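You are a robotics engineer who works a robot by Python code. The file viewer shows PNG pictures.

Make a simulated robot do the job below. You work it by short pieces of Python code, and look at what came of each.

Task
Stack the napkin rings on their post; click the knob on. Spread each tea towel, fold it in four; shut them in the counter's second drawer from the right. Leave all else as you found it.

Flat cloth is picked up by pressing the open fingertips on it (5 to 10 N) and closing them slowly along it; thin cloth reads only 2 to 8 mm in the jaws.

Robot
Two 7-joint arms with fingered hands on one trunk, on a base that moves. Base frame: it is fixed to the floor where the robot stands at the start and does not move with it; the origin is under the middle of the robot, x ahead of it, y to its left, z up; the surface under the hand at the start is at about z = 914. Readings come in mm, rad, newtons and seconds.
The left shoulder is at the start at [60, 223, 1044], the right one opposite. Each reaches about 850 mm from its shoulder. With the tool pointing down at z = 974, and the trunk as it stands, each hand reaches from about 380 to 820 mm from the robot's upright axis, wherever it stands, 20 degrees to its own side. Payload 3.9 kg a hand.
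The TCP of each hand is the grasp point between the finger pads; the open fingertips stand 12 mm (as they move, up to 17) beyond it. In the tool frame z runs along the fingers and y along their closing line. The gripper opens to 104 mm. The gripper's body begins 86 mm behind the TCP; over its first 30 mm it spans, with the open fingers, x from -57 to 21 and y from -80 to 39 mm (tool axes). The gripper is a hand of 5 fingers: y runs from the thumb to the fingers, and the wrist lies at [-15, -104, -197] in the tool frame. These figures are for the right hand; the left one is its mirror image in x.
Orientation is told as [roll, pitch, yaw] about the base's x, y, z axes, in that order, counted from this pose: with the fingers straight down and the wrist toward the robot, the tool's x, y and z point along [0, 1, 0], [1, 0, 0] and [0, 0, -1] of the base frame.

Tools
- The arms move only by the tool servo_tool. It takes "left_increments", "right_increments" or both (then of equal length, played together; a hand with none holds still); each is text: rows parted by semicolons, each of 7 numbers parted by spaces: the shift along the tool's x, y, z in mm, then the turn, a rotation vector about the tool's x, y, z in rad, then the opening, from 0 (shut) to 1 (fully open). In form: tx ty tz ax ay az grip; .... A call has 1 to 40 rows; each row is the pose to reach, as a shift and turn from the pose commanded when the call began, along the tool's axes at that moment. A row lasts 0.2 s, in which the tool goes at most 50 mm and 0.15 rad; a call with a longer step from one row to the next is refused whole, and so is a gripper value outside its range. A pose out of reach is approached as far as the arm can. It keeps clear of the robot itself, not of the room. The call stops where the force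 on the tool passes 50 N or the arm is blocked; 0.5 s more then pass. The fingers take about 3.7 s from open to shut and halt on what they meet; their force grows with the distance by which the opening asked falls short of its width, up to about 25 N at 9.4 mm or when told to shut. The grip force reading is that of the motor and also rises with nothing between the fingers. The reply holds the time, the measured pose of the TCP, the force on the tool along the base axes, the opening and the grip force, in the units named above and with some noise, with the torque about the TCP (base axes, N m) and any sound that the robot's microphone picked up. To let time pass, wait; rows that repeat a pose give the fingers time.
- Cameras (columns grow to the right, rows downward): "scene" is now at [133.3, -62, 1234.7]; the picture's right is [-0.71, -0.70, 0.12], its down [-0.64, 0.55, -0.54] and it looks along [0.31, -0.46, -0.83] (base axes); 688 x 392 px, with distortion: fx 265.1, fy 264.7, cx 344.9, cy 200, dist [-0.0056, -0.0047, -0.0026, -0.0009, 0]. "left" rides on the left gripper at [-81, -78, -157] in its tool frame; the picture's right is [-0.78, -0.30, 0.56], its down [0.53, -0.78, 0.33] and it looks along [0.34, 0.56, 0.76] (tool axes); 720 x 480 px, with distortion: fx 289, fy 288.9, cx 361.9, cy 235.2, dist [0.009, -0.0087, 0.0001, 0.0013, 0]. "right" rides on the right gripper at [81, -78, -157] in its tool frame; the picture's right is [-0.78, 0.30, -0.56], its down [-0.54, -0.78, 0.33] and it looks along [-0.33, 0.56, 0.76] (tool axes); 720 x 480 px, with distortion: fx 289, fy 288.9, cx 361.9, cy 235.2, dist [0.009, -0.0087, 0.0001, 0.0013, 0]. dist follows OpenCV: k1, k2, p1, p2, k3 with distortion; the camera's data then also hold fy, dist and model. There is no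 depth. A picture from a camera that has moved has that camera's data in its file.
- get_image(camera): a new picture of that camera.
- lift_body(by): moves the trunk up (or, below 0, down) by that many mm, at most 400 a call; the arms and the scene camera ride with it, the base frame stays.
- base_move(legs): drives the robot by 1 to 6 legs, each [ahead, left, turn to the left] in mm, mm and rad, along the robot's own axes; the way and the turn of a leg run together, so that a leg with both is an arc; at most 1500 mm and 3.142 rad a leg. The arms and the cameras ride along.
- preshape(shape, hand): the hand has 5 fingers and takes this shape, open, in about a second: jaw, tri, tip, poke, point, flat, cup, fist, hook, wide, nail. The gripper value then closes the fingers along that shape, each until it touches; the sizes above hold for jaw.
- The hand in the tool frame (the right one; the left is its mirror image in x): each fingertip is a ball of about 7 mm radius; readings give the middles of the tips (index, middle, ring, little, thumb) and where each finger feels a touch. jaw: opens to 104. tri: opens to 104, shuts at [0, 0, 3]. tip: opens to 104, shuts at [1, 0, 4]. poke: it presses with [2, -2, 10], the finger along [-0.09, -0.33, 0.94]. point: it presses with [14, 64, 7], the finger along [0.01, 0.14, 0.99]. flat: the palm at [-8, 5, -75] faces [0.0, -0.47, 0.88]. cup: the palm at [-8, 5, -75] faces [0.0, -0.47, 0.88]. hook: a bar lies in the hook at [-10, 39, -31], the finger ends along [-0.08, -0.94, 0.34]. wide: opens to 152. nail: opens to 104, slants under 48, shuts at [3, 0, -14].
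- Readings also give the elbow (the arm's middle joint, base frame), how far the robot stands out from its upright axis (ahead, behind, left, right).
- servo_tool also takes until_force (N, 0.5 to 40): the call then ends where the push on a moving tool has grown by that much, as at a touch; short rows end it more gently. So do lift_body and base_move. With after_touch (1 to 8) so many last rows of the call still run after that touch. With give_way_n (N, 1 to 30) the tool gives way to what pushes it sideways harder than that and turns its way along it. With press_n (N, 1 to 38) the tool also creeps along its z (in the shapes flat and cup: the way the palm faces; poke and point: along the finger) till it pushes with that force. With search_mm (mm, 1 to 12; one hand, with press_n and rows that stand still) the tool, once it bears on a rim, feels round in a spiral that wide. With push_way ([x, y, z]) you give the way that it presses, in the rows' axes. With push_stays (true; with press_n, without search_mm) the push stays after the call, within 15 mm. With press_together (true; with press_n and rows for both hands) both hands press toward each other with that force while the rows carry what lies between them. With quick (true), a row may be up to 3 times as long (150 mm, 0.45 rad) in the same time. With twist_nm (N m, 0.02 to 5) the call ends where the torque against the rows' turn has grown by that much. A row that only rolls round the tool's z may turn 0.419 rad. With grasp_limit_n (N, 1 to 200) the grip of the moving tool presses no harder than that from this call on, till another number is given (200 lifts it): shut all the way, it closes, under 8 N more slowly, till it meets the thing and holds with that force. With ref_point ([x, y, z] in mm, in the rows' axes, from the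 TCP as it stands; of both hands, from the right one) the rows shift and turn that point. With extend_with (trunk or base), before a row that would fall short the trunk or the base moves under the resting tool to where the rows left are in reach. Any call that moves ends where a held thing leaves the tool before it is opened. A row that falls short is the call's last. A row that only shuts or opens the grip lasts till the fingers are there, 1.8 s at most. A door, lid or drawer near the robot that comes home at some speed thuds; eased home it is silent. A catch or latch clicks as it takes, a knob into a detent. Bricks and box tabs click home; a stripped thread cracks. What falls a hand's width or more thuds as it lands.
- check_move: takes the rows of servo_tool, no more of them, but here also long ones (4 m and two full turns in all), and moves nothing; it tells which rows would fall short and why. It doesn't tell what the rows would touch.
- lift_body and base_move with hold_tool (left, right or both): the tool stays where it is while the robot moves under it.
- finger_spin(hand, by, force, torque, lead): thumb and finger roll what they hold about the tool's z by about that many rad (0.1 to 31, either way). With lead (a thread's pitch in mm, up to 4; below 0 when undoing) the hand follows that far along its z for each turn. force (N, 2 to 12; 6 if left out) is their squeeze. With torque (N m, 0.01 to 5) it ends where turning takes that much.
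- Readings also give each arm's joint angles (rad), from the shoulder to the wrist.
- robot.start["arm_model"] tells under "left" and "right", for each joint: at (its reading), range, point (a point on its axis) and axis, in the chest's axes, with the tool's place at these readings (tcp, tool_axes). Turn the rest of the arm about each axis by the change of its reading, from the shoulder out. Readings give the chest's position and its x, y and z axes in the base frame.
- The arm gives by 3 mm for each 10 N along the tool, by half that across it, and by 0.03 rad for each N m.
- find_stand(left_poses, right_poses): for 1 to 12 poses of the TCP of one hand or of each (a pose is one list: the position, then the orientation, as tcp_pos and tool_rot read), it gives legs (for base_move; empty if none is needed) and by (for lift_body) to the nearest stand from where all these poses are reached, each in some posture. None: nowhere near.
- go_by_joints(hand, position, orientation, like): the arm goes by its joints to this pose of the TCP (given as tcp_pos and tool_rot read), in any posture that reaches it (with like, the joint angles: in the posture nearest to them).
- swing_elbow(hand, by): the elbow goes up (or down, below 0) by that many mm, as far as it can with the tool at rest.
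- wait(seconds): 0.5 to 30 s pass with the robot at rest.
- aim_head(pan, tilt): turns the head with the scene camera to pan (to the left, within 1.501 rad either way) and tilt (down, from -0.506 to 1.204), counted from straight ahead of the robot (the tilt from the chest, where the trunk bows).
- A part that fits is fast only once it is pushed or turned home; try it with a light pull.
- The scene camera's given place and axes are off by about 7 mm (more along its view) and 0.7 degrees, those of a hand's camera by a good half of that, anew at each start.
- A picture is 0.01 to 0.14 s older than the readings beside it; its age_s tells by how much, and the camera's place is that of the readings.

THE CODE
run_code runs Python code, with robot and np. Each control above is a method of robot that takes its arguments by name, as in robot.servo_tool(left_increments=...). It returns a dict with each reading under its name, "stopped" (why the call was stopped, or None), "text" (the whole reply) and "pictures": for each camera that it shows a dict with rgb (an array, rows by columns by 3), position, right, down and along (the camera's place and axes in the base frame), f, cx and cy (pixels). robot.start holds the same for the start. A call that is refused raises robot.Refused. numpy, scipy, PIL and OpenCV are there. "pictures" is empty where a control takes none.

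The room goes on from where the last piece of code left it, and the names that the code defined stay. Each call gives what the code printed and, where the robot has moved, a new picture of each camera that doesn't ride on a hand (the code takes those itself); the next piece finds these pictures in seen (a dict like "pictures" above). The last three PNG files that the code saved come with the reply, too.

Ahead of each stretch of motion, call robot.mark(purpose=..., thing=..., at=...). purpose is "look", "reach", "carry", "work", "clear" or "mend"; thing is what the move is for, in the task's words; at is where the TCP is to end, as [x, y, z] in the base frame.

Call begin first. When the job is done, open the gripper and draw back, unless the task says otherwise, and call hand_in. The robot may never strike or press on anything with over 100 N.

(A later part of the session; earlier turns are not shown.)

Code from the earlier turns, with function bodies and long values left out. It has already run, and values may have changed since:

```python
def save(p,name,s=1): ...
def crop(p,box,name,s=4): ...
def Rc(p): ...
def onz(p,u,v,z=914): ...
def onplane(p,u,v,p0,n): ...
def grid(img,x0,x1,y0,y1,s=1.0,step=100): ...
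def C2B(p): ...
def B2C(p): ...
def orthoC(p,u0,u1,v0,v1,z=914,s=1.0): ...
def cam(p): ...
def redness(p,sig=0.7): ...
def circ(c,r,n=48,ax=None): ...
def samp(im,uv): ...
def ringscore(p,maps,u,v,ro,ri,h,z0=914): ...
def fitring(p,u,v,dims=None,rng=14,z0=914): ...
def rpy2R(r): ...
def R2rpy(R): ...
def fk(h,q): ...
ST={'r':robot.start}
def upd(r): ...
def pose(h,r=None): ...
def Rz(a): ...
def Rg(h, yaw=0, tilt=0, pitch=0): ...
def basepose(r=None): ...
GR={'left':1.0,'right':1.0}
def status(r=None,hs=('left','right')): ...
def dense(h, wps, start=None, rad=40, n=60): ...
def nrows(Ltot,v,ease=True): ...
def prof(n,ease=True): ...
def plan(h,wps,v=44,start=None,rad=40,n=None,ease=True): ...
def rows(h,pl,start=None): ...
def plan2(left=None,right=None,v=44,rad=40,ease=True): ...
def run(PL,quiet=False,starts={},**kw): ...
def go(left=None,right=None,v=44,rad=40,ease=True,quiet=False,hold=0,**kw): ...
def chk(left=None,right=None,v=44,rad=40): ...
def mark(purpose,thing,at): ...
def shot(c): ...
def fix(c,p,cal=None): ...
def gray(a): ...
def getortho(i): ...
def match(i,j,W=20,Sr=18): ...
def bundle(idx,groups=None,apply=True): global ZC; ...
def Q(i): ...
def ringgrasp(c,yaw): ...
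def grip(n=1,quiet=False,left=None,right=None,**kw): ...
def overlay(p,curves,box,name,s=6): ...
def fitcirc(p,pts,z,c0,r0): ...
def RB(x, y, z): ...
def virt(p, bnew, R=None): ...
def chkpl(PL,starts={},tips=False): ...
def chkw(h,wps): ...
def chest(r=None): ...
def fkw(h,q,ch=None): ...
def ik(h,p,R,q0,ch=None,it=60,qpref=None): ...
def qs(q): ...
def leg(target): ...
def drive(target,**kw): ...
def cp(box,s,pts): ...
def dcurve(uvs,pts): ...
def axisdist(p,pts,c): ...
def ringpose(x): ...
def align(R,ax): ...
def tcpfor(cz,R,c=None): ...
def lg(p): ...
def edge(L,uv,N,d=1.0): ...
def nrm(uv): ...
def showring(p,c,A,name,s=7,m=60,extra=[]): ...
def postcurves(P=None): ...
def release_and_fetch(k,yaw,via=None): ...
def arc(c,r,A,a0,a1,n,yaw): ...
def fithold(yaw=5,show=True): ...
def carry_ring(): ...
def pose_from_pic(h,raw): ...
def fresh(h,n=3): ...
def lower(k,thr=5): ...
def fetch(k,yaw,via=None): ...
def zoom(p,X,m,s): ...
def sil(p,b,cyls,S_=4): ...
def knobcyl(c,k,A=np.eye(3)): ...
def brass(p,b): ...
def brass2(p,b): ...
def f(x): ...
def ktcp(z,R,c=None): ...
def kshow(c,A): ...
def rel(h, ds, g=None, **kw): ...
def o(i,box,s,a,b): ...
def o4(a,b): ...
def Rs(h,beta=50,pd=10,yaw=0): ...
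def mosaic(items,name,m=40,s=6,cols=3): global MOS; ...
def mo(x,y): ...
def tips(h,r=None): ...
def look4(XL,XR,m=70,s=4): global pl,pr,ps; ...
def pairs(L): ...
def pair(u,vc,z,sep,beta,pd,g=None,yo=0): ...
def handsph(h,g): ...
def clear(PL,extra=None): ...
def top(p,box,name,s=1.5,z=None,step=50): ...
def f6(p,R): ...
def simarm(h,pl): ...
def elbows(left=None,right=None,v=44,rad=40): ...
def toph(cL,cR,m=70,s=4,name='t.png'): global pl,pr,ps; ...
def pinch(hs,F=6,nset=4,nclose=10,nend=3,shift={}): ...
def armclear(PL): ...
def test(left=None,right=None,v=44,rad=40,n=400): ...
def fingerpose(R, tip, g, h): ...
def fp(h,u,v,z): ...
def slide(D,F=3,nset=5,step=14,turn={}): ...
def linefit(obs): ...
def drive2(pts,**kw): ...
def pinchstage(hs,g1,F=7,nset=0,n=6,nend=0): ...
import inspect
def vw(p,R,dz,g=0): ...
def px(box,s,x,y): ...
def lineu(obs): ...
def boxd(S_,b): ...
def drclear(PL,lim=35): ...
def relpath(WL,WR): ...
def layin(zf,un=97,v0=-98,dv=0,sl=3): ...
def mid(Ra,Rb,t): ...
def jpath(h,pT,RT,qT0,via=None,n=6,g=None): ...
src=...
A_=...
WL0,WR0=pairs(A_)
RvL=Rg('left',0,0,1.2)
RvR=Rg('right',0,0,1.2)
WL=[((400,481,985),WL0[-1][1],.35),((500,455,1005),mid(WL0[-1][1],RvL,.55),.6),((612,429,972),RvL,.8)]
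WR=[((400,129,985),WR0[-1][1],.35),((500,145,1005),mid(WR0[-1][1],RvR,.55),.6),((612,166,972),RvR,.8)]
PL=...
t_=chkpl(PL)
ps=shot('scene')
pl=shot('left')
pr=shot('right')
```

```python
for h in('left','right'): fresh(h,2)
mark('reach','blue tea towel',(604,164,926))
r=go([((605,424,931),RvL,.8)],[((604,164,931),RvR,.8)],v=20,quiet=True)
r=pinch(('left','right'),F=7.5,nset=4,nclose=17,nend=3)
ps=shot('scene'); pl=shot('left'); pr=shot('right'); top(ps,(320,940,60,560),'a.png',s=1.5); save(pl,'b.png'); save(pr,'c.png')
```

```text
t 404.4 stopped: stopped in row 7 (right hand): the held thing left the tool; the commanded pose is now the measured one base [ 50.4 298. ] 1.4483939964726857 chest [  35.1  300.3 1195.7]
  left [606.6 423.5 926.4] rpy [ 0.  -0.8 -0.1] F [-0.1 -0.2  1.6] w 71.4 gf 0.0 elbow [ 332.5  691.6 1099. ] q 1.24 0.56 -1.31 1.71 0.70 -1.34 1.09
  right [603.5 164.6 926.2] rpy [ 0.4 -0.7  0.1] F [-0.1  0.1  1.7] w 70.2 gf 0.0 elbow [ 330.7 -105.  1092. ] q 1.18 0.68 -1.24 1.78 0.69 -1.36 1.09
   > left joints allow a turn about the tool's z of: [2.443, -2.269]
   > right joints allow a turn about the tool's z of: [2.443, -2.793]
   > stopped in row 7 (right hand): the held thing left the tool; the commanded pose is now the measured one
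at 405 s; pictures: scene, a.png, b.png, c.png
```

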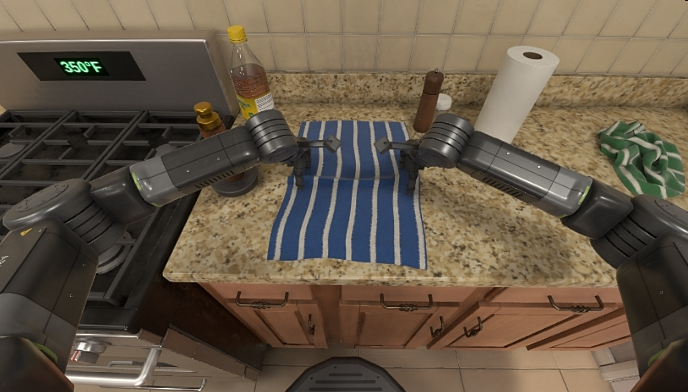

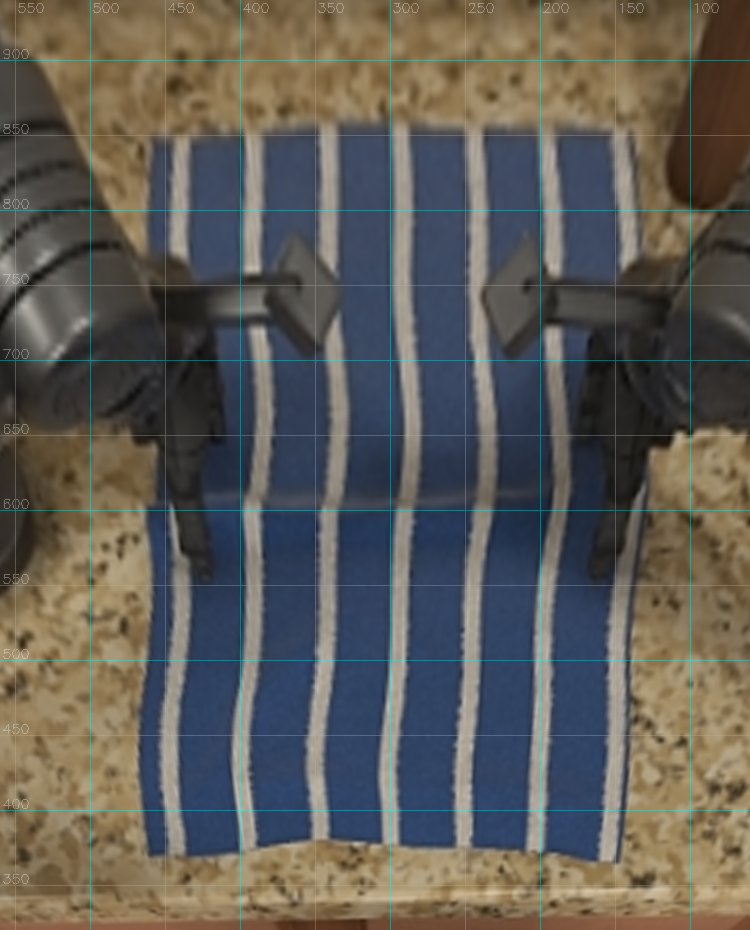

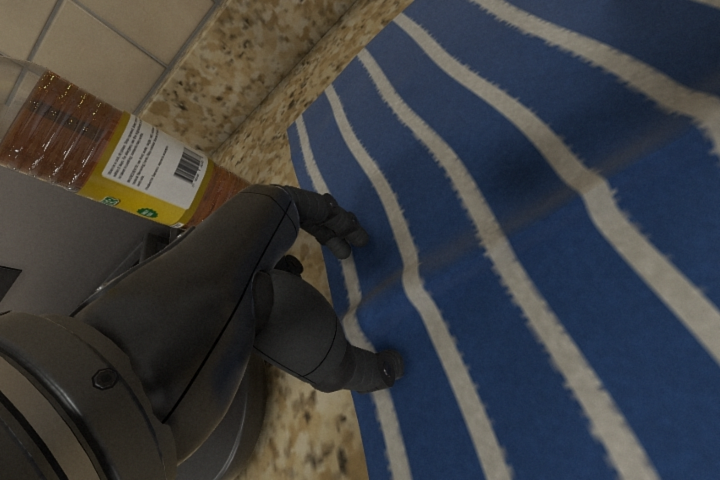

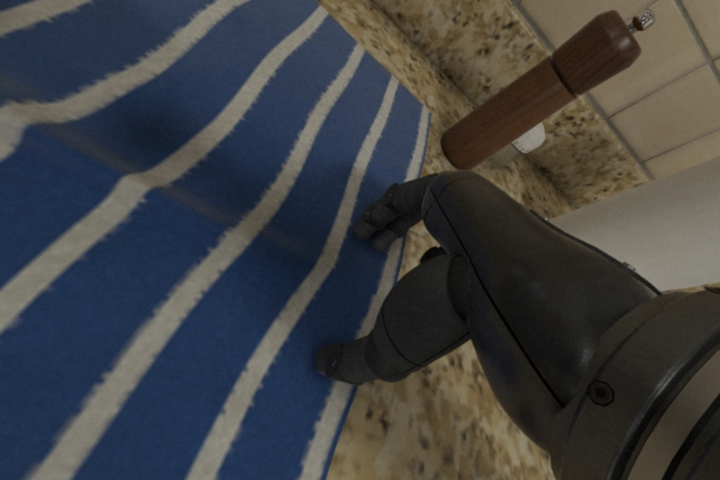

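```python
GR['left']=0.686; GR['right']=0.675
r=pinch(('left','right'),F=7.5,nset=3,nclose=14,nend=3)
ps=shot('scene'); pl=shot('left'); pr=shot('right'); top(ps,(320,940,60,560),'a.png',s=1.5); save(pl,'b.png'); save(pr,'c.png')
```

```text
t 408.8 stopped: stopped in row 5 (right hand): the held thing left the tool; the commanded pose is now the measured one base [ 50.3 297.9] 1.4483939964726857 chest [  35.3  300.3 1195.7]
  left [608.3 422.8 925.8] rpy [-0.  -0.7 -0.2] F [ 0.1 -0.5  1.8] w 41.6 gf 9.8 elbow [ 332.8  690.6 1099. ] q 1.24 0.56 -1.31 1.70 0.70 -1.34 1.09
  right [604.6 165.1 926.1] rpy [ 0.5 -0.6  0.1] F [-0.2 -0.3  2.2] w 62.4 gf 0.0 elbow [ 331.4 -103.8 1092. ] q 1.18 0.68 -1.23 1.78 0.69 -1.36 1.08
   > left joints allow a turn about the tool's z of: [2.443, -2.269]
   > right joints allow a turn about the tool's z of: [2.443, -2.793]
   > stopped in row 5 (right hand): the held thing left the tool; the commanded pose is now the measured one
at 409 s; pictures: scene, a.png, b.png, c.png
```

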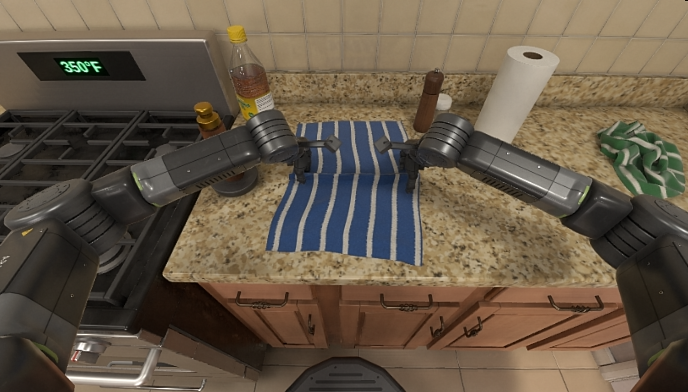

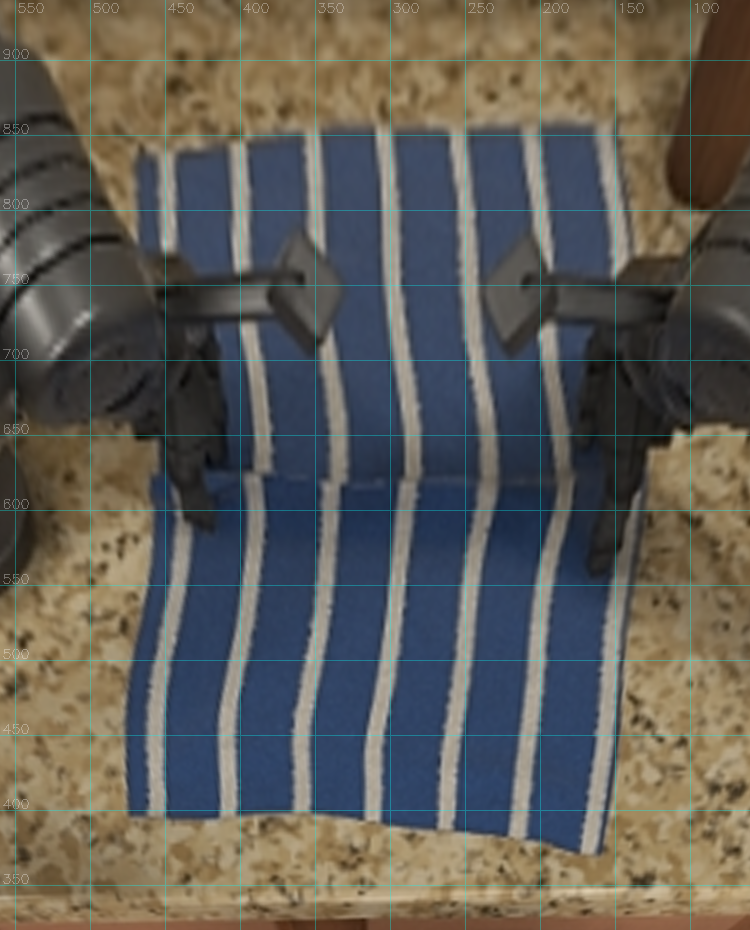

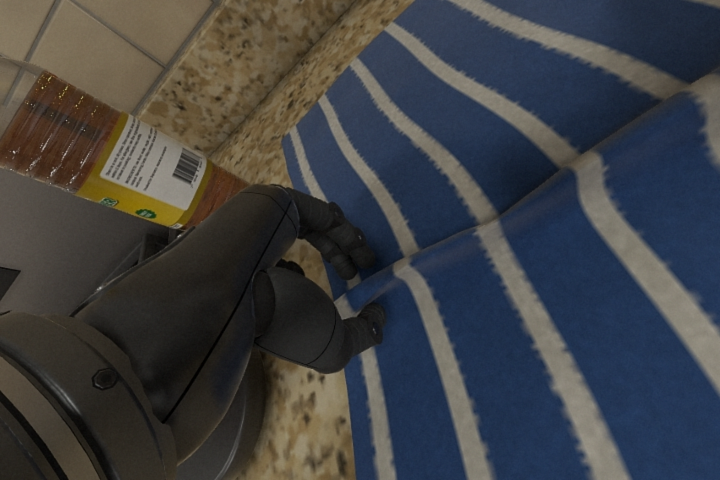

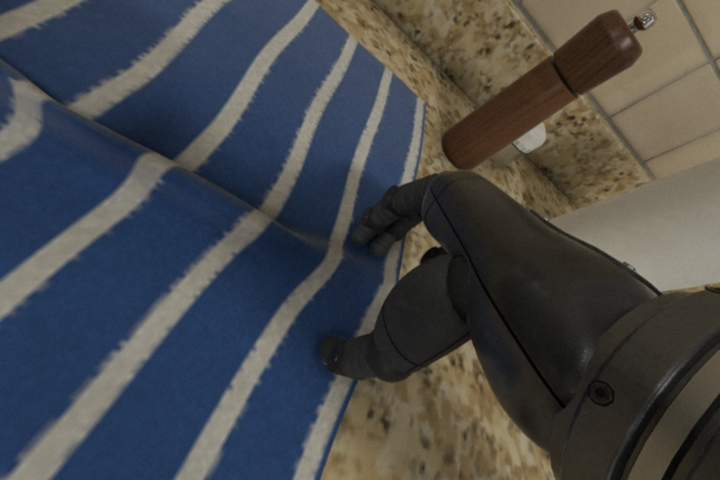

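```python
print(r['text'])
for h in('left','right'): print(tips(h).round(1))
```

```text
time: 408.8
left_tcp_pos: [703.6, 231.7, 925.8]
left_tool_rot: [0.0, -0.012, -0.292]
left_wrist_force: [0.0, -0.5, 1.8]
left_mean force: [0.01, -0.15, 5.69]
left_wrist_torque: [0.0, -0.1, 0.04]
left_gripper_width: 41.6
left_gripper_force: 9.8
left_shape: tri
left_fingertips: [[-8.0, 26.7, 2.9], [9.6, 26.8, 2.8], [24.0, -7.0, -60.4], [36.2, -7.1, -67.2], [-0.9, -20.7, 1.4]]
left_joint angles: [1.237, 0.56, -1.307, 1.695, 0.7, -1.342, 1.087]
left_elbow: [516.0, 567.0, 1099.0]
right_tcp_pos: [626.6, -14.2, 926.1]
right_tool_rot: [0.009, -0.01, -0.288]
right_wrist_force: [-0.3, -0.2, 2.2]
right_mean force: [0.15, -0.26, 7.35]
right_wrist_torque: [-0.01, 0.02, 0.0]
right_gripper_width: 62.4
right_gripper_force: 0.0
right_shape: tri
right_fingertips: [[8.6, 36.6, 4.0], [-8.1, 36.1, 3.1], [-24.5, -7.4, -55.0], [-35.5, -8.2, -62.8], [0.3, -42.0, 2.8]]
right_joint angles: [1.175, 0.675, -1.234, 1.778, 0.691, -1.363, 1.084]
right_elbow: [288.0, -194.0, 1092.0]
left joints allow a turn about the tool's z of: [2.443, -2.269]
right joints allow a turn about the tool's z of: [2.443, -2.793]
trunk travel left (down, up): [-310.0, 81.0]
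robot x, y, heading: [133.2, 271.2, -0.264]
stands out: [620.0, 360.0, 450.0, 490.0]
chest position: [119.5, 277.8, 1195.7]
chest axes: [[0.9661, -0.2569, -0.0274], [0.257, 0.9664, 0.0002], [0.0264, -0.0072, 0.9996]]
head pan, tilt: [-0.002, 0.85]
stopped in row 5 (right hand): the held thing left the tool; the commanded pose is now the measured one
[[635.  414.7 923.2]
 [635.1 432.3 923.3]
 [600.6 446.8 986.1]
 [600.5 459.  992.9]
 [587.6 421.9 924.2]]
[[641.2 173.8 922.5]
 [640.8 157.1 923.3]
 [596.7 140.1 980.8]
 [595.8 129.1 988.5]
 [562.6 165.4 922.9]]
at 409 s; pictures: none, as the robot has not moved
```

```python
def pinchfull(hs,F=7.5,nset=3,rate=.045,tries=4):
    for k in range(tries):
        g0={h:(ST['r'][h+'_gripper_width']/104 if k or nset<4 else GR[h]) for h in hs}
        n=int(np.ceil(max(g0.values())/rate)); a_={}
        for h in hs:
            gs=[g0[h]]*(nset if k==0 else 2)+[min(g0[h],max(g0.values())*(1-i/n)) for i in range(1,n+1)]+[0]*3
            a_[h+'_increments']='; '.join('0 0 0 0 0 0 %.3f'%g for g in gs); GR[h]=0
        r=upd(robot.servo_tool(**a_,press_n=F,grasp_limit_n=200)); status(r,hs)
        if not r['stopped'] or 'held thing' not in r['stopped']: break
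    return r
r=pinchfull(('left','right'),nset=2,tries=2)
ps=shot('scene'); pl=shot('left'); pr=shot('right'); top(ps,(320,940,60,560),'a.png',s=1.5); save(pl,'b.png'); save(pr,'c.png')
```

```text
t 428.1 stopped: None base [ 50.4 298. ] 1.4483939964726857 chest [  33.5  300.5 1195.9]
  left [607.6 423.3 925.2] rpy [-0.2 -1.3 -0.2] F [1.2 0.3 7.7] w 7.0 gf 25.1 elbow [ 331.6  691.3 1096. ] q 1.22 0.56 -1.30 1.70 0.68 -1.34 1.09
  right [603.9 166.2 925.5] rpy [ 0.6 -1.   0.1] F [ 0.1 -0.2  7.5] w 6.4 gf 25.3 elbow [ 331.4 -103.8 1090. ] q 1.17 0.67 -1.23 1.78 0.68 -1.36 1.08
   > left joints allow a turn about the tool's z of: [2.269, -2.269]
   > right joints allow a turn about the tool's z of: [2.443, -2.793]
at 428 s; pictures: scene, a.png, b.png, c.png
```

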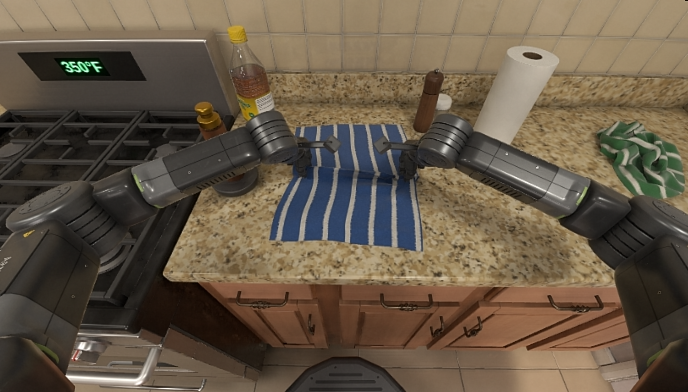

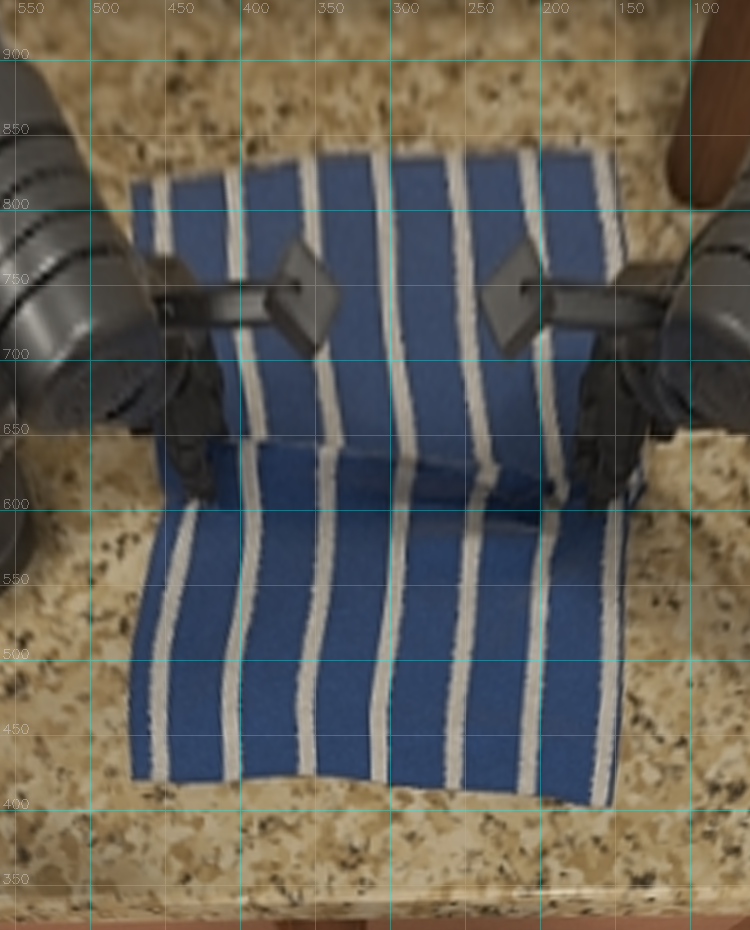

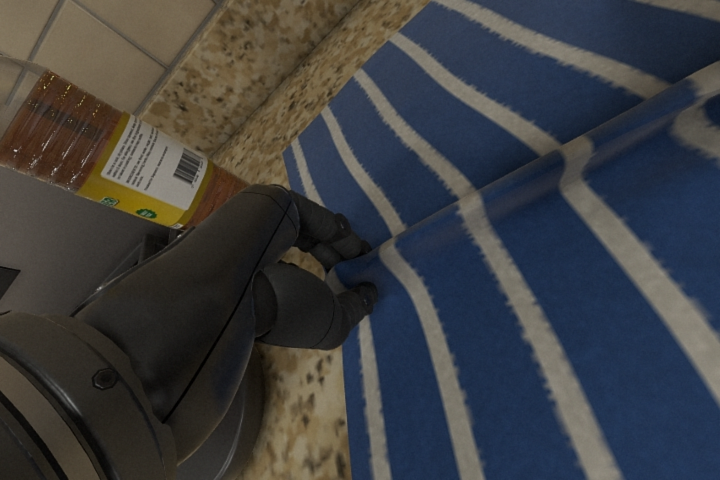

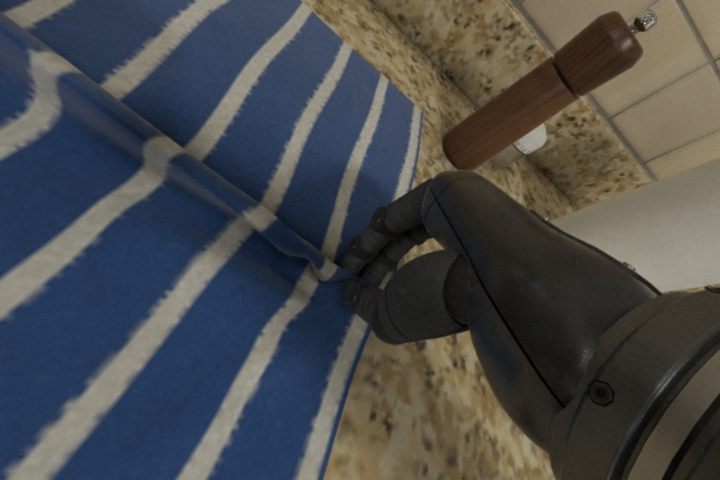

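```python
top(pl,(560,900,300,520),'a.png',s=2.5,step=20); top(pr,(560,900,80,300),'b.png',s=2.5,step=20); top(ps,(340,660,80,520),'c.png',s=2,step=20)
for h in('left','right'): print(tips(h)[[0,1,4]].round(1))
```

```text
[[618.2 414.8 922.6]
 [617.3 432.5 923.2]
 [607.6 423.3 924.8]]
[[612.6 174.2 922.2]
 [615.2 156.1 922.9]
 [600.  165.8 924.3]]
at 428 s; pictures: a.png, b.png, c.png
```

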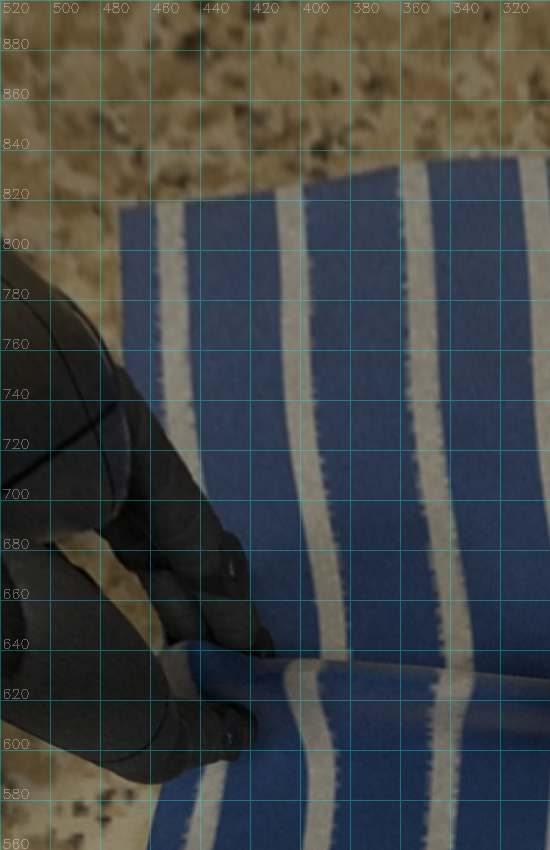

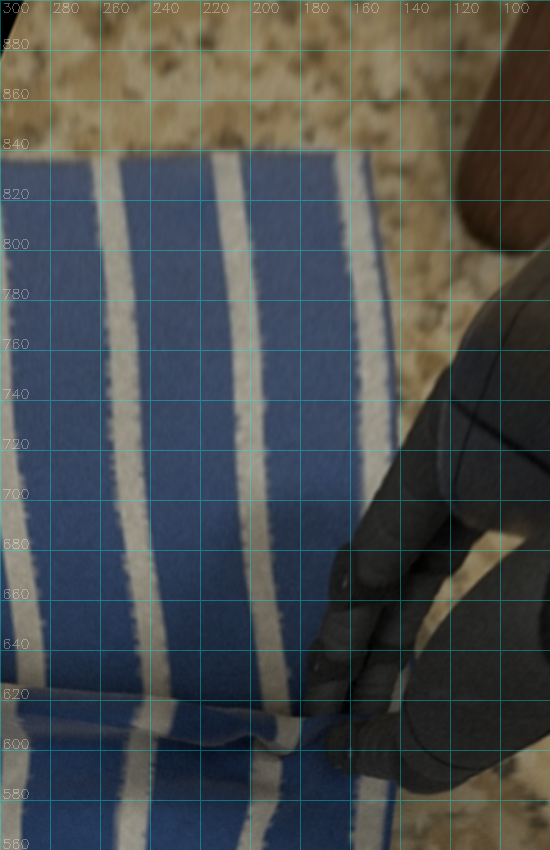

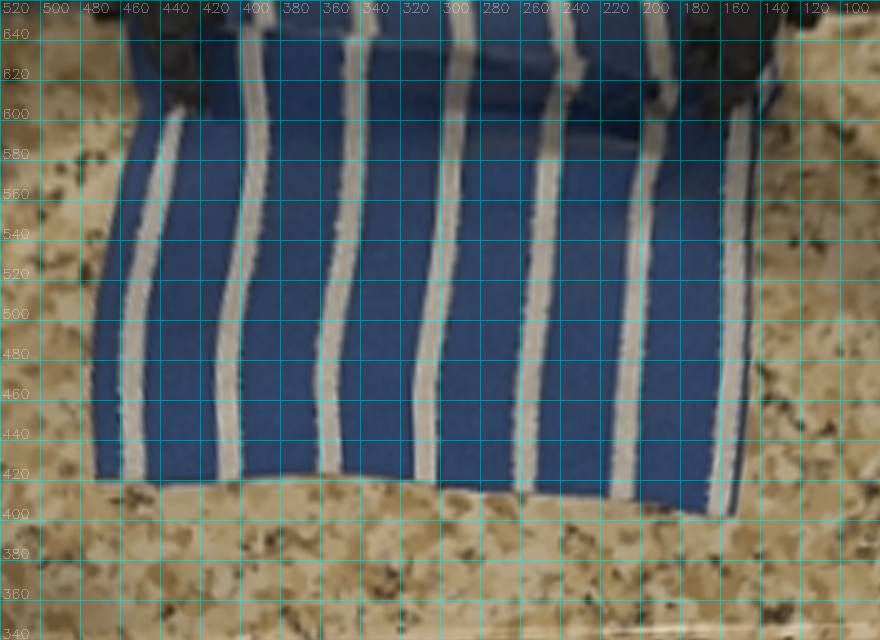

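```python
fresh('right',2); p_,R_=pose('right')
Rp=Rg('right',0,0,0)
mark('mend','blue tea towel',(622,166,926))
r=run({'right':[(np.array(x,float),Rp,g) for x,g in[((605,166,930),.06),((608,166,931.5),.11),((612,166,932),.17),((617,166,932),.23),((622,166,932),.28),((622.5,166,930),.28)]]},quiet=True)
print(tips('right')[[0,1,4]].round(1),r['stopped'],r['right_gripper_width'])
pr=shot('right'); ps=shot('scene'); save(pr,'c.png'); top(pr,(560,900,80,300),'b.png',s=2.5,step=20); top(ps,(340,660,80,520),'a.png',s=2,step=20)
```

```text
[[643.5 172.6 923. ]
 [642.7 155.7 923. ]
 [598.9 164.5 923.5]] None 28.6
at 430 s; pictures: scene, c.png, b.png, a.png
```

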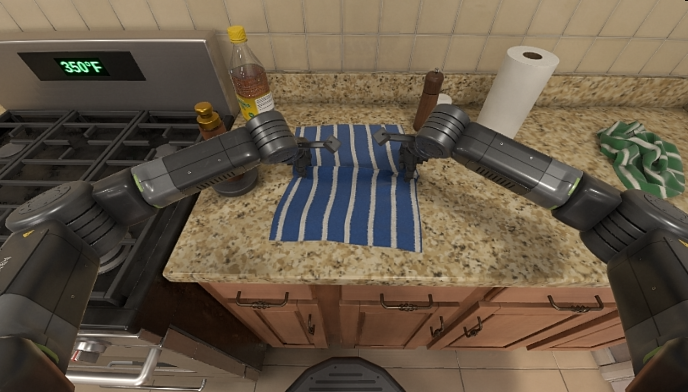

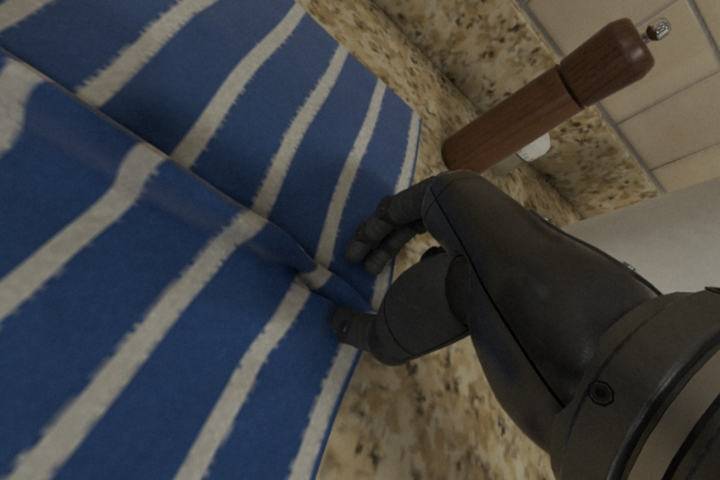

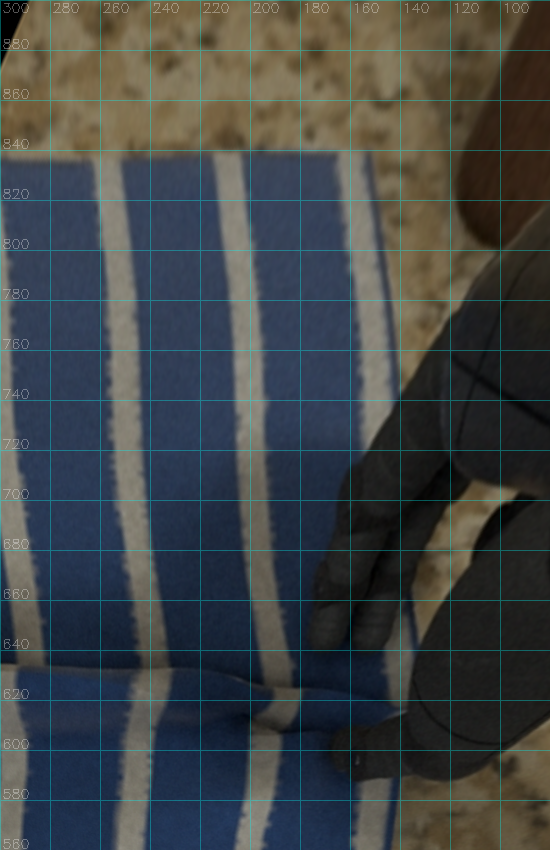

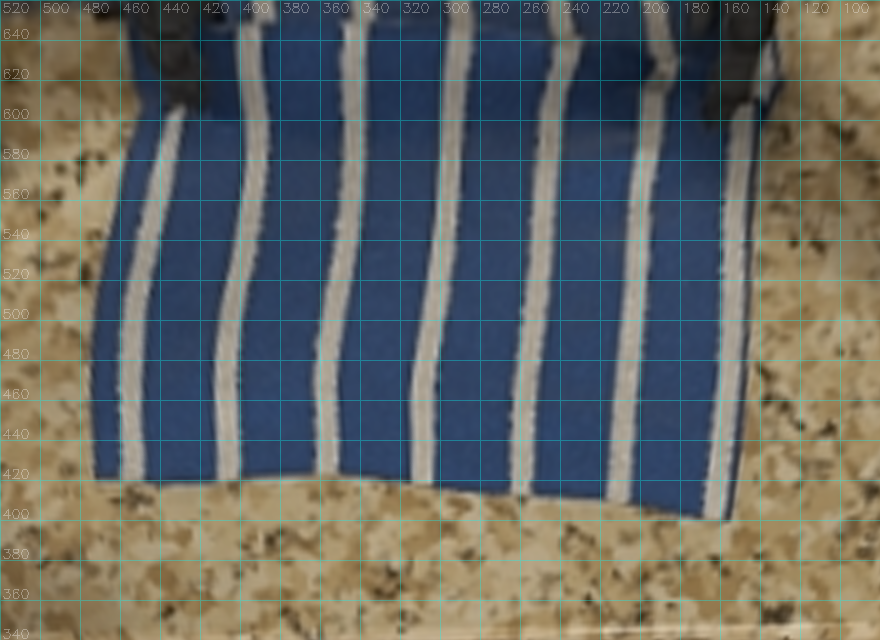

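```python
def pinch1(hs,F=7.5,nset=3,nend=2):
    a_={h+'_increments':'; '.join('0 0 0 0 0 0 %.3f'%g for g in [GR[h]]*nset+[0]*nend) for h in hs}
    for h in hs: GR[h]=0
    r=upd(robot.servo_tool(**a_,press_n=F,grasp_limit_n=200)); status(r,hs); return r
r=pinch1(('right',))
print(tips('right')[[0,1,4]].round(1))
pr=shot('right'); ps=shot('scene'); save(pr,'c.png'); top(pr,(560,900,80,300),'b.png',s=2.5,step=20); top(ps,(340,660,80,520),'a.png',s=2,step=20)
```

```text
t 432.6 stopped: None base [ 50.4 298. ] 1.4483939964726857 chest [  33.5  300.5 1195.9]
  right [622.4 165.6 927.9] rpy [0.1 0.2 0.2] F [-0.1  0.2  7.5] w 0.0 gf 24.6 elbow [ 339.6  -93.  1093. ] q 1.19 0.63 -1.22 1.68 0.72 -1.35 1.02
   > right joints allow a turn about the tool's z of: [2.269, -2.269]
[[622.6 174.4 925.4]
 [625.  157.2 923.5]
 [611.5 165.8 924. ]]
at 433 s; pictures: scene, c.png, b.png, a.png
```

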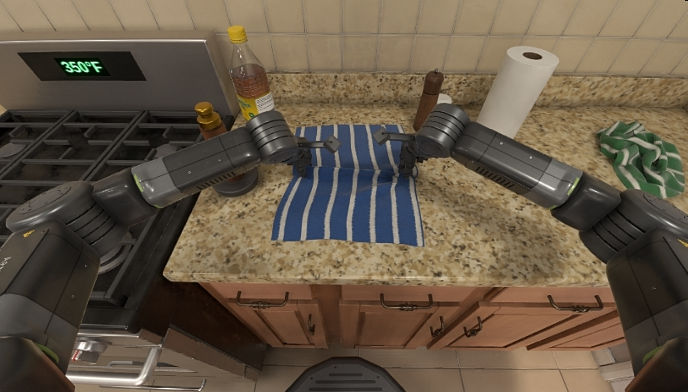

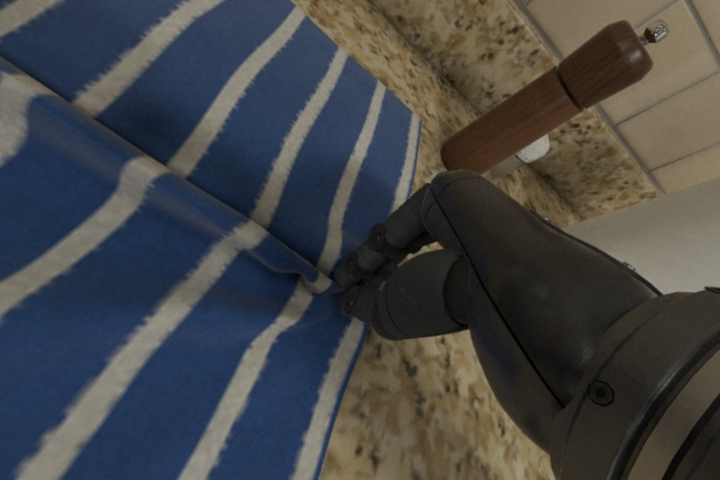

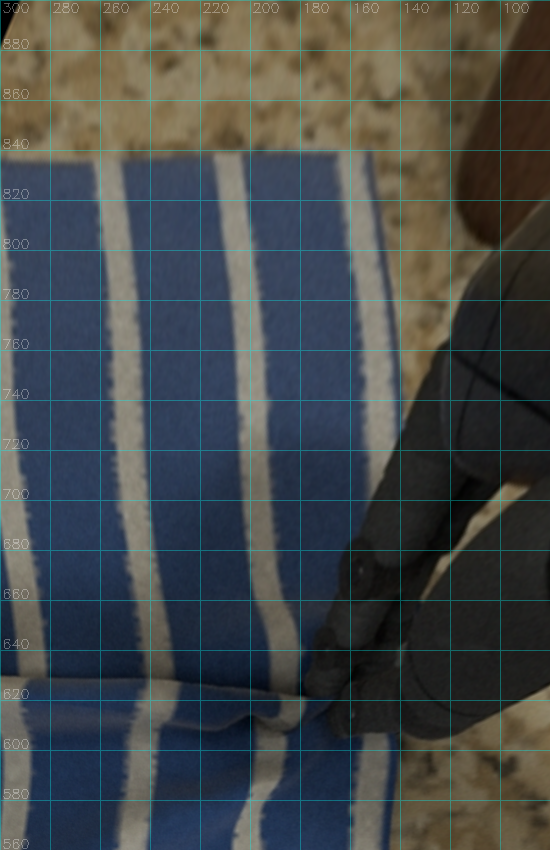

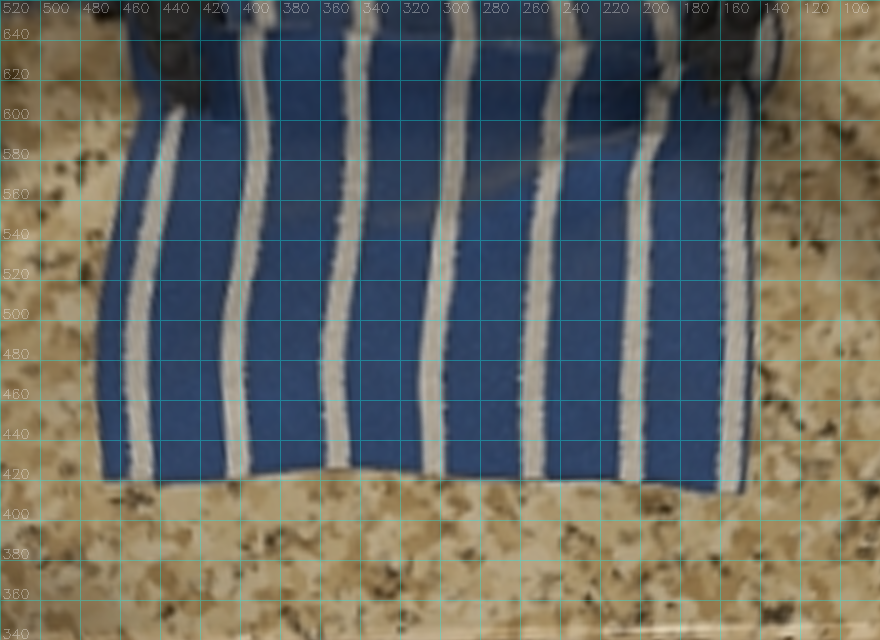

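```python
for h in('left','right'): fresh(h,2)
pL,RL=pose('left'); pR,RR=pose('right')
mark('work','blue tea towel',(618,166,1160))
r=go([((612,pL[1],978),RvL,0)],[((618,pR[1],978),RvR,0)],v=14)
ps=shot('scene'); pl=shot('left'); pr=shot('right'); crop(ps,(240,90,460,270),'a.png',4); save(pl,'b.png'); save(pr,'c.png')
```

```text
t 434.9 stopped: None base [ 50.4 298. ] 1.4483939964726857 chest [  35.3  300.3 1195.8]
  left [612.4 422.8 973. ] rpy [ 0.  -0.9 -0.2] F [-0.2  0.1 -0.5] w 6.8 gf 25.5 elbow [ 339.7  688.5 1117. ] q 1.30 0.55 -1.25 1.70 0.77 -1.42 1.04
  right [618.4 166.3 973.8] rpy [-0.1 -1.2 -0. ] F [-0.1 -0.3  0.5] w 0.0 gf 25.3 elbow [ 343.7  -96.  1110. ] q 1.25 0.64 -1.18 1.75 0.75 -1.44 1.02
   > left joints allow a turn about the tool's z of: [2.269, -2.269]
   > right joints allow a turn about the tool's z of: [2.443, -2.443]
at 435 s; pictures: scene, a.png, b.png, c.png
```

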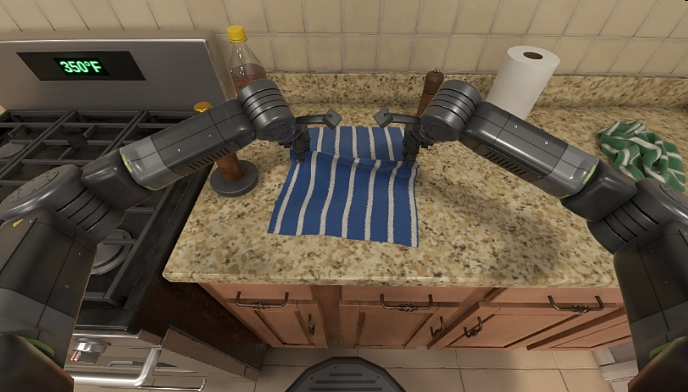

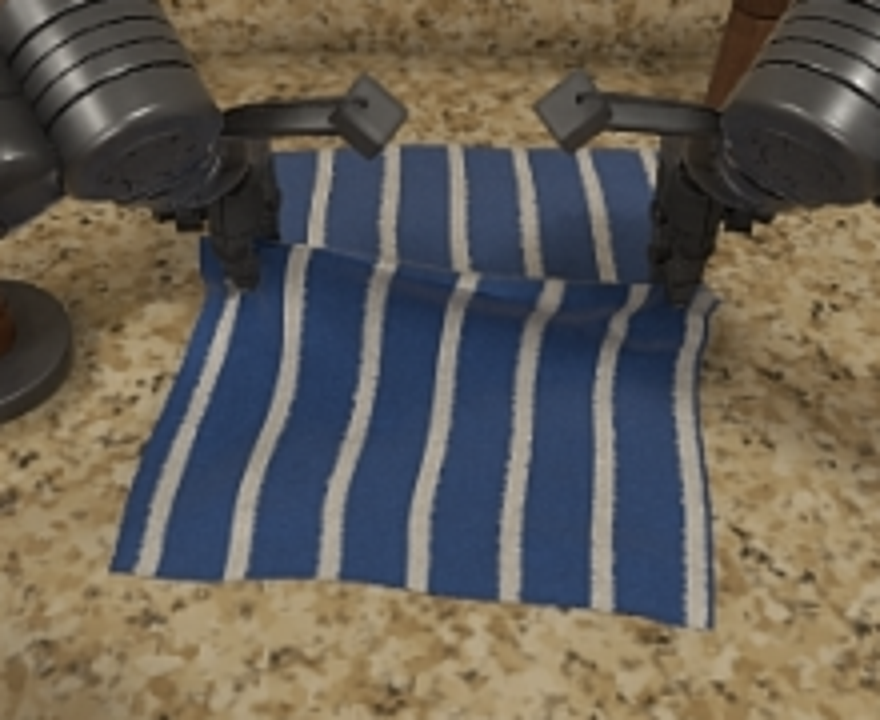

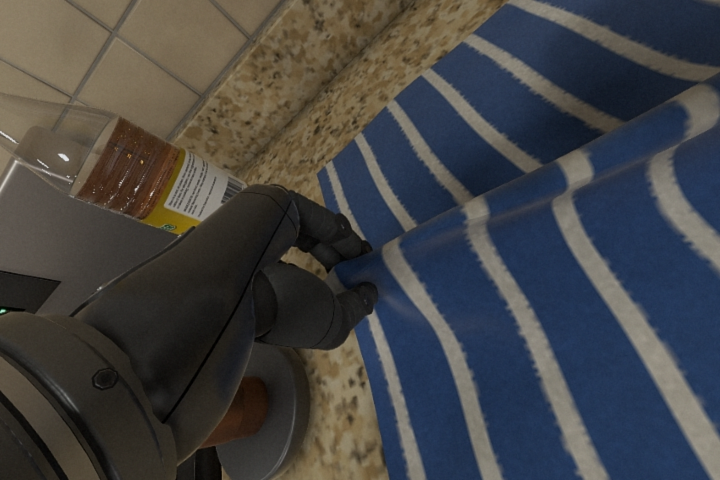

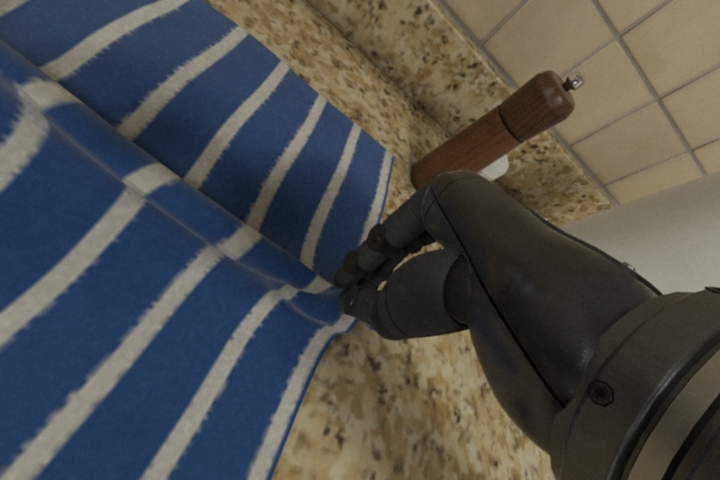

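```python
for h in('left','right'): fresh(h,1)
r=go([((622,423,1050),RvL,0),((655,423,1150),RvL,0)],[((626,166,1070),RvR,0),((657,167,1176),RvR,0)],v=18)
ps=shot('scene'); pl=shot('left'); pr=shot('right'); crop(ps,(220,20,480,240),'a.png',4); save(pl,'b.png'); save(pr,'c.png')
```

```text
t 438.2 stopped: None base [ 50.4 298. ] 1.4483939964726857 chest [  35.5  300.3 1196.2]
  left [ 655.4  422.8 1150.9] rpy [-0.  -1.2  0.4] F [-0.  -0.3 -0.7] w 6.8 gf 25.1 elbow [ 369.7  647.4 1216. ] q 1.63 0.41 -1.13 1.40 0.99 -1.59 0.83
  right [ 656.3  166.3 1175.8] rpy [-0.1 -1.2 -0. ] F [-0.1 -0.1  0.5] w 0.0 gf 24.8 elbow [ 380.2  -50.6 1219. ] q 1.64 0.49 -1.06 1.42 0.99 -1.67 0.79
   > left joints allow a turn about the tool's z of: [1.571, -1.571]
   > right joints allow a turn about the tool's z of: [1.571, -1.745]
at 439 s; pictures: scene, a.png, b.png, c.png
```

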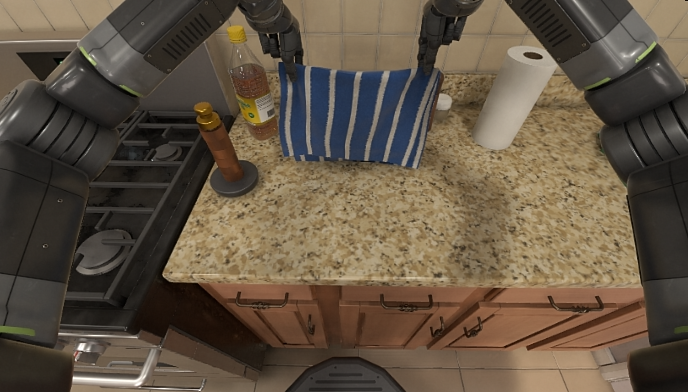

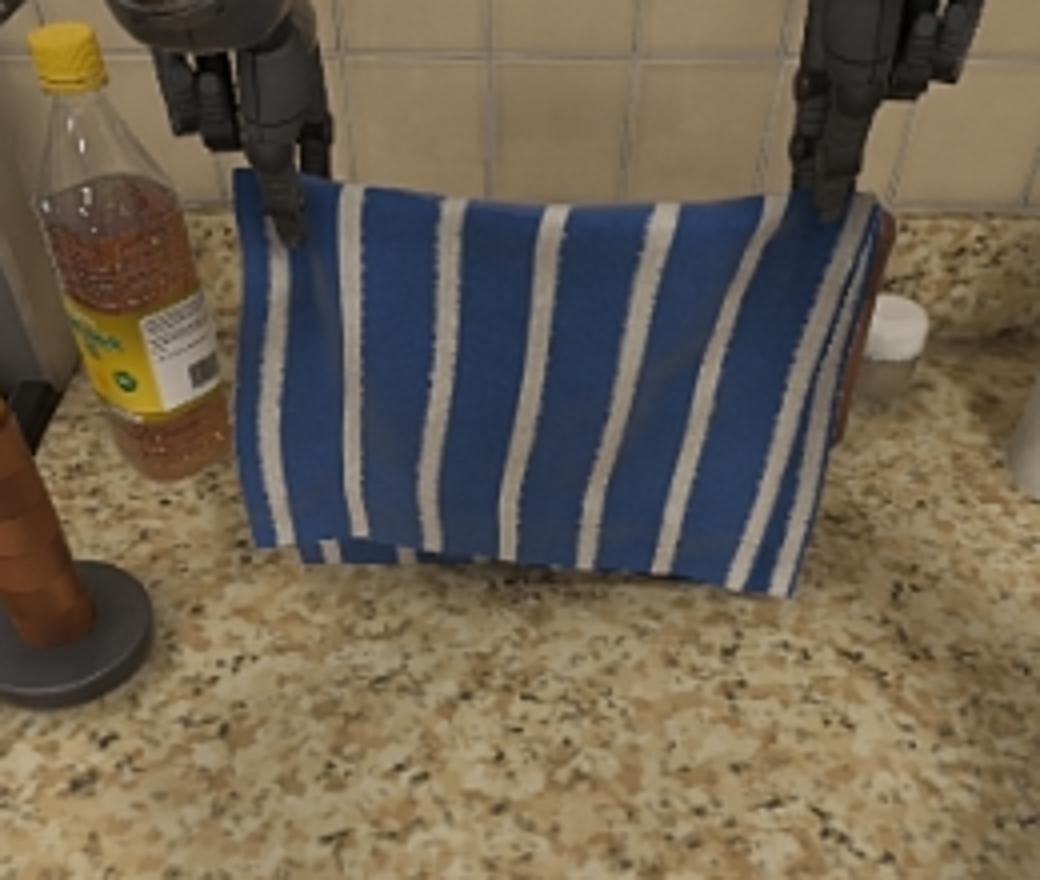

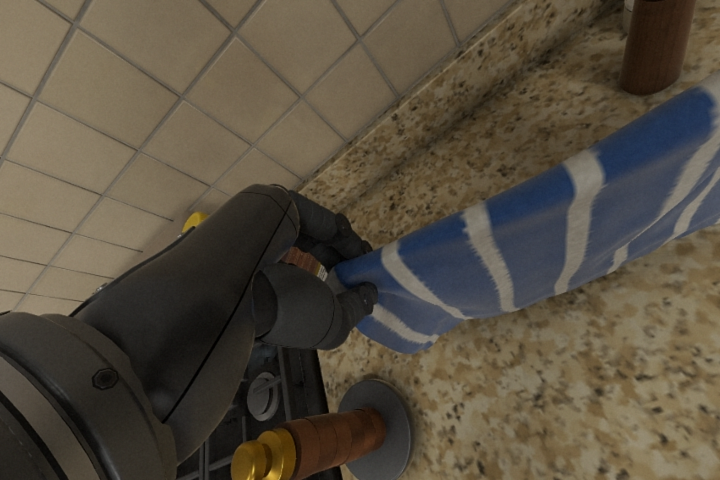

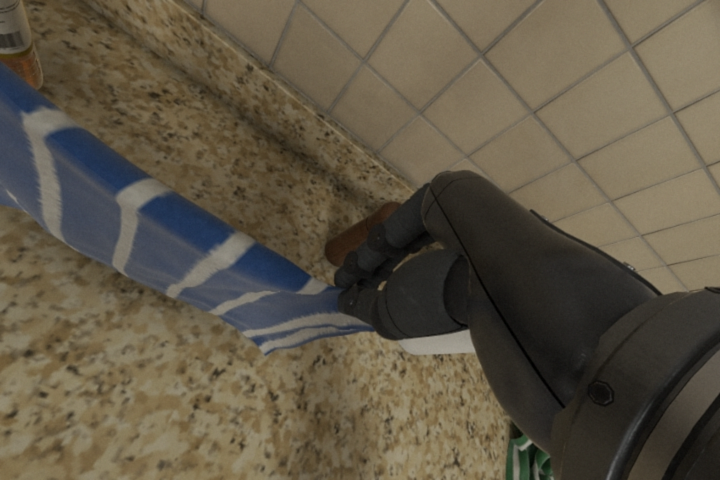

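```python
for x,y in[(258,547),(303,563),(730,590),(792,596)]: print(onplane(ps,220+x/4,20+y/4,np.array([655.,0,0]),np.array([1.,0,0])).round(0))
for h in('left','right'): fresh(h,2)
def laypath(h,ut,v,Lh,zf=914,drag=10,pit=14,zend=23):
    # tail lands at u=ut; Lh = hanging length below the TCP
    K_=[(ut+4,zf+Lh+18,0),(ut-8,zf+Lh-2,.1),(ut-Lh*.5-6,zf+Lh*.52,.5),(ut-Lh-drag+35,zf+zend+20,.9),(ut-Lh-drag,zf+zend,1)]
    return [((u,v,z),Rg(h,0,0,1+(pit-1)*b_),0) for u,z,b_ in K_]
def relu(W,sh=1.):
    p_,R_,_=W[-1]; p_=np.array(p_,float)
    return [(p_+[-d*sh,0,dz],R_,g) for d,dz,g in[(5,0,.11),(10,1,.17),(15,1,.22),(20,2,.28),(26,3,.33),(32,3,.39),(38,5,.44),(44,8,.48),(47,18,.52),(45,38,.57)]]
WL=laypath('left',685,425,202); WR=laypath('right',685,165,232)
PL=plan2(WL,WR,v=24); PL2={'left':PL['left']+relu(WL),'right':PL['right']+relu(WR,.7)}
print(len(PL['left']),chkpl(PL2)[:500],clear(PL2),armclear(PL2)); print(simarm('left',PL2['left'])[::3,:3].round(0).tolist())
```

```text
[655. 475. 939.]
[655. 448. 926.]
[655. 165. 909.]
[655. 123. 905.]
17 right hand would fall short: row 21, 22, 23, 24, 25, 26, 27 (row 21: joint 4 at its end (1 is at the shoulder); short by 4.0 mm and 0.0 rad; the last pose is in reach with the trunk moved by -250.0 mm; with extend_with the robot looks for a place from which the rows are in reach) {'l:counter': 9, 'r:counter': 9} {}
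[[374.0, 643.0, 1213.0], [369.0, 656.0, 1187.0], [351.0, 689.0, 1157.0], [330.0, 713.0, 1130.0], [309.0, 730.0, 1103.0], [290.0, 739.0, 1079.0], [286.0, 740.0, 1075.0], [285.0, 741.0, 1073.0], [284.0, 740.0, 1072.0]]
at 440 s; pictures: scene
```

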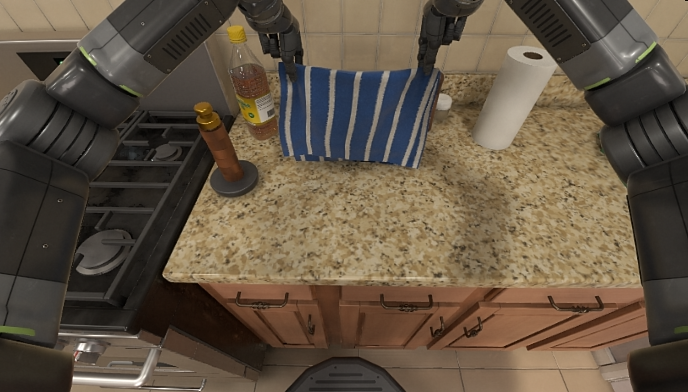

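```python
WL=laypath('left',716,425,202); WR=laypath('right',716,165,234,pit=10)
WL=[((690,424,1152),RvL,0)]+WL; WR=[((690,166,1180),RvR,0)]+WR
PL=plan2(WL,WR,v=24); PL2={'left':PL['left']+relu(WL),'right':PL['right']+relu(WR,.6)}
t_=chkpl(PL2); print(len(PL['left']),t_[:500],clear(PL2),armclear(PL2))
if 'short' not in t_:
    mark('work','blue tea towel',WR[-1][0])
    r=run(PL)
    ps=shot('scene'); pl=shot('left'); pr=shot('right'); top(ps,(380,820,80,540),'a.png',s=2); save(pl,'b.png'); save(pr,'c.png')
```

```text
19 every row is in reach {'l:counter': 9, 'r:counter': 11} {}
t 444.6 stopped: None base [ 50.4 298. ] 1.4483939964726857 chest [  33.8  300.3 1196.1]
  left [503.1 426.1 937.5] rpy [  0.4 -14.   -0.1] F [ 0.2 -0.4  0.2] w 6.8 gf 24.9 elbow [ 289.3  735.1 1080. ] q 1.11 0.73 -1.38 2.24 0.33 -1.52 1.39
  right [472.9 165.5 936.5] rpy [-0.  -9.8 -0.1] F [-0.3 -0.4  0.8] w 0.0 gf 24.9 elbow [ 287.6 -146.  1077. ] q 1.04 0.84 -1.30 2.36 0.39 -1.60 1.40
   > left joints allow a turn about the tool's z of: [4.363, -1.396]
   > right joints allow a turn about the tool's z of: [1.396, -4.538]
at 445 s; pictures: scene, a.png, b.png, c.png
```

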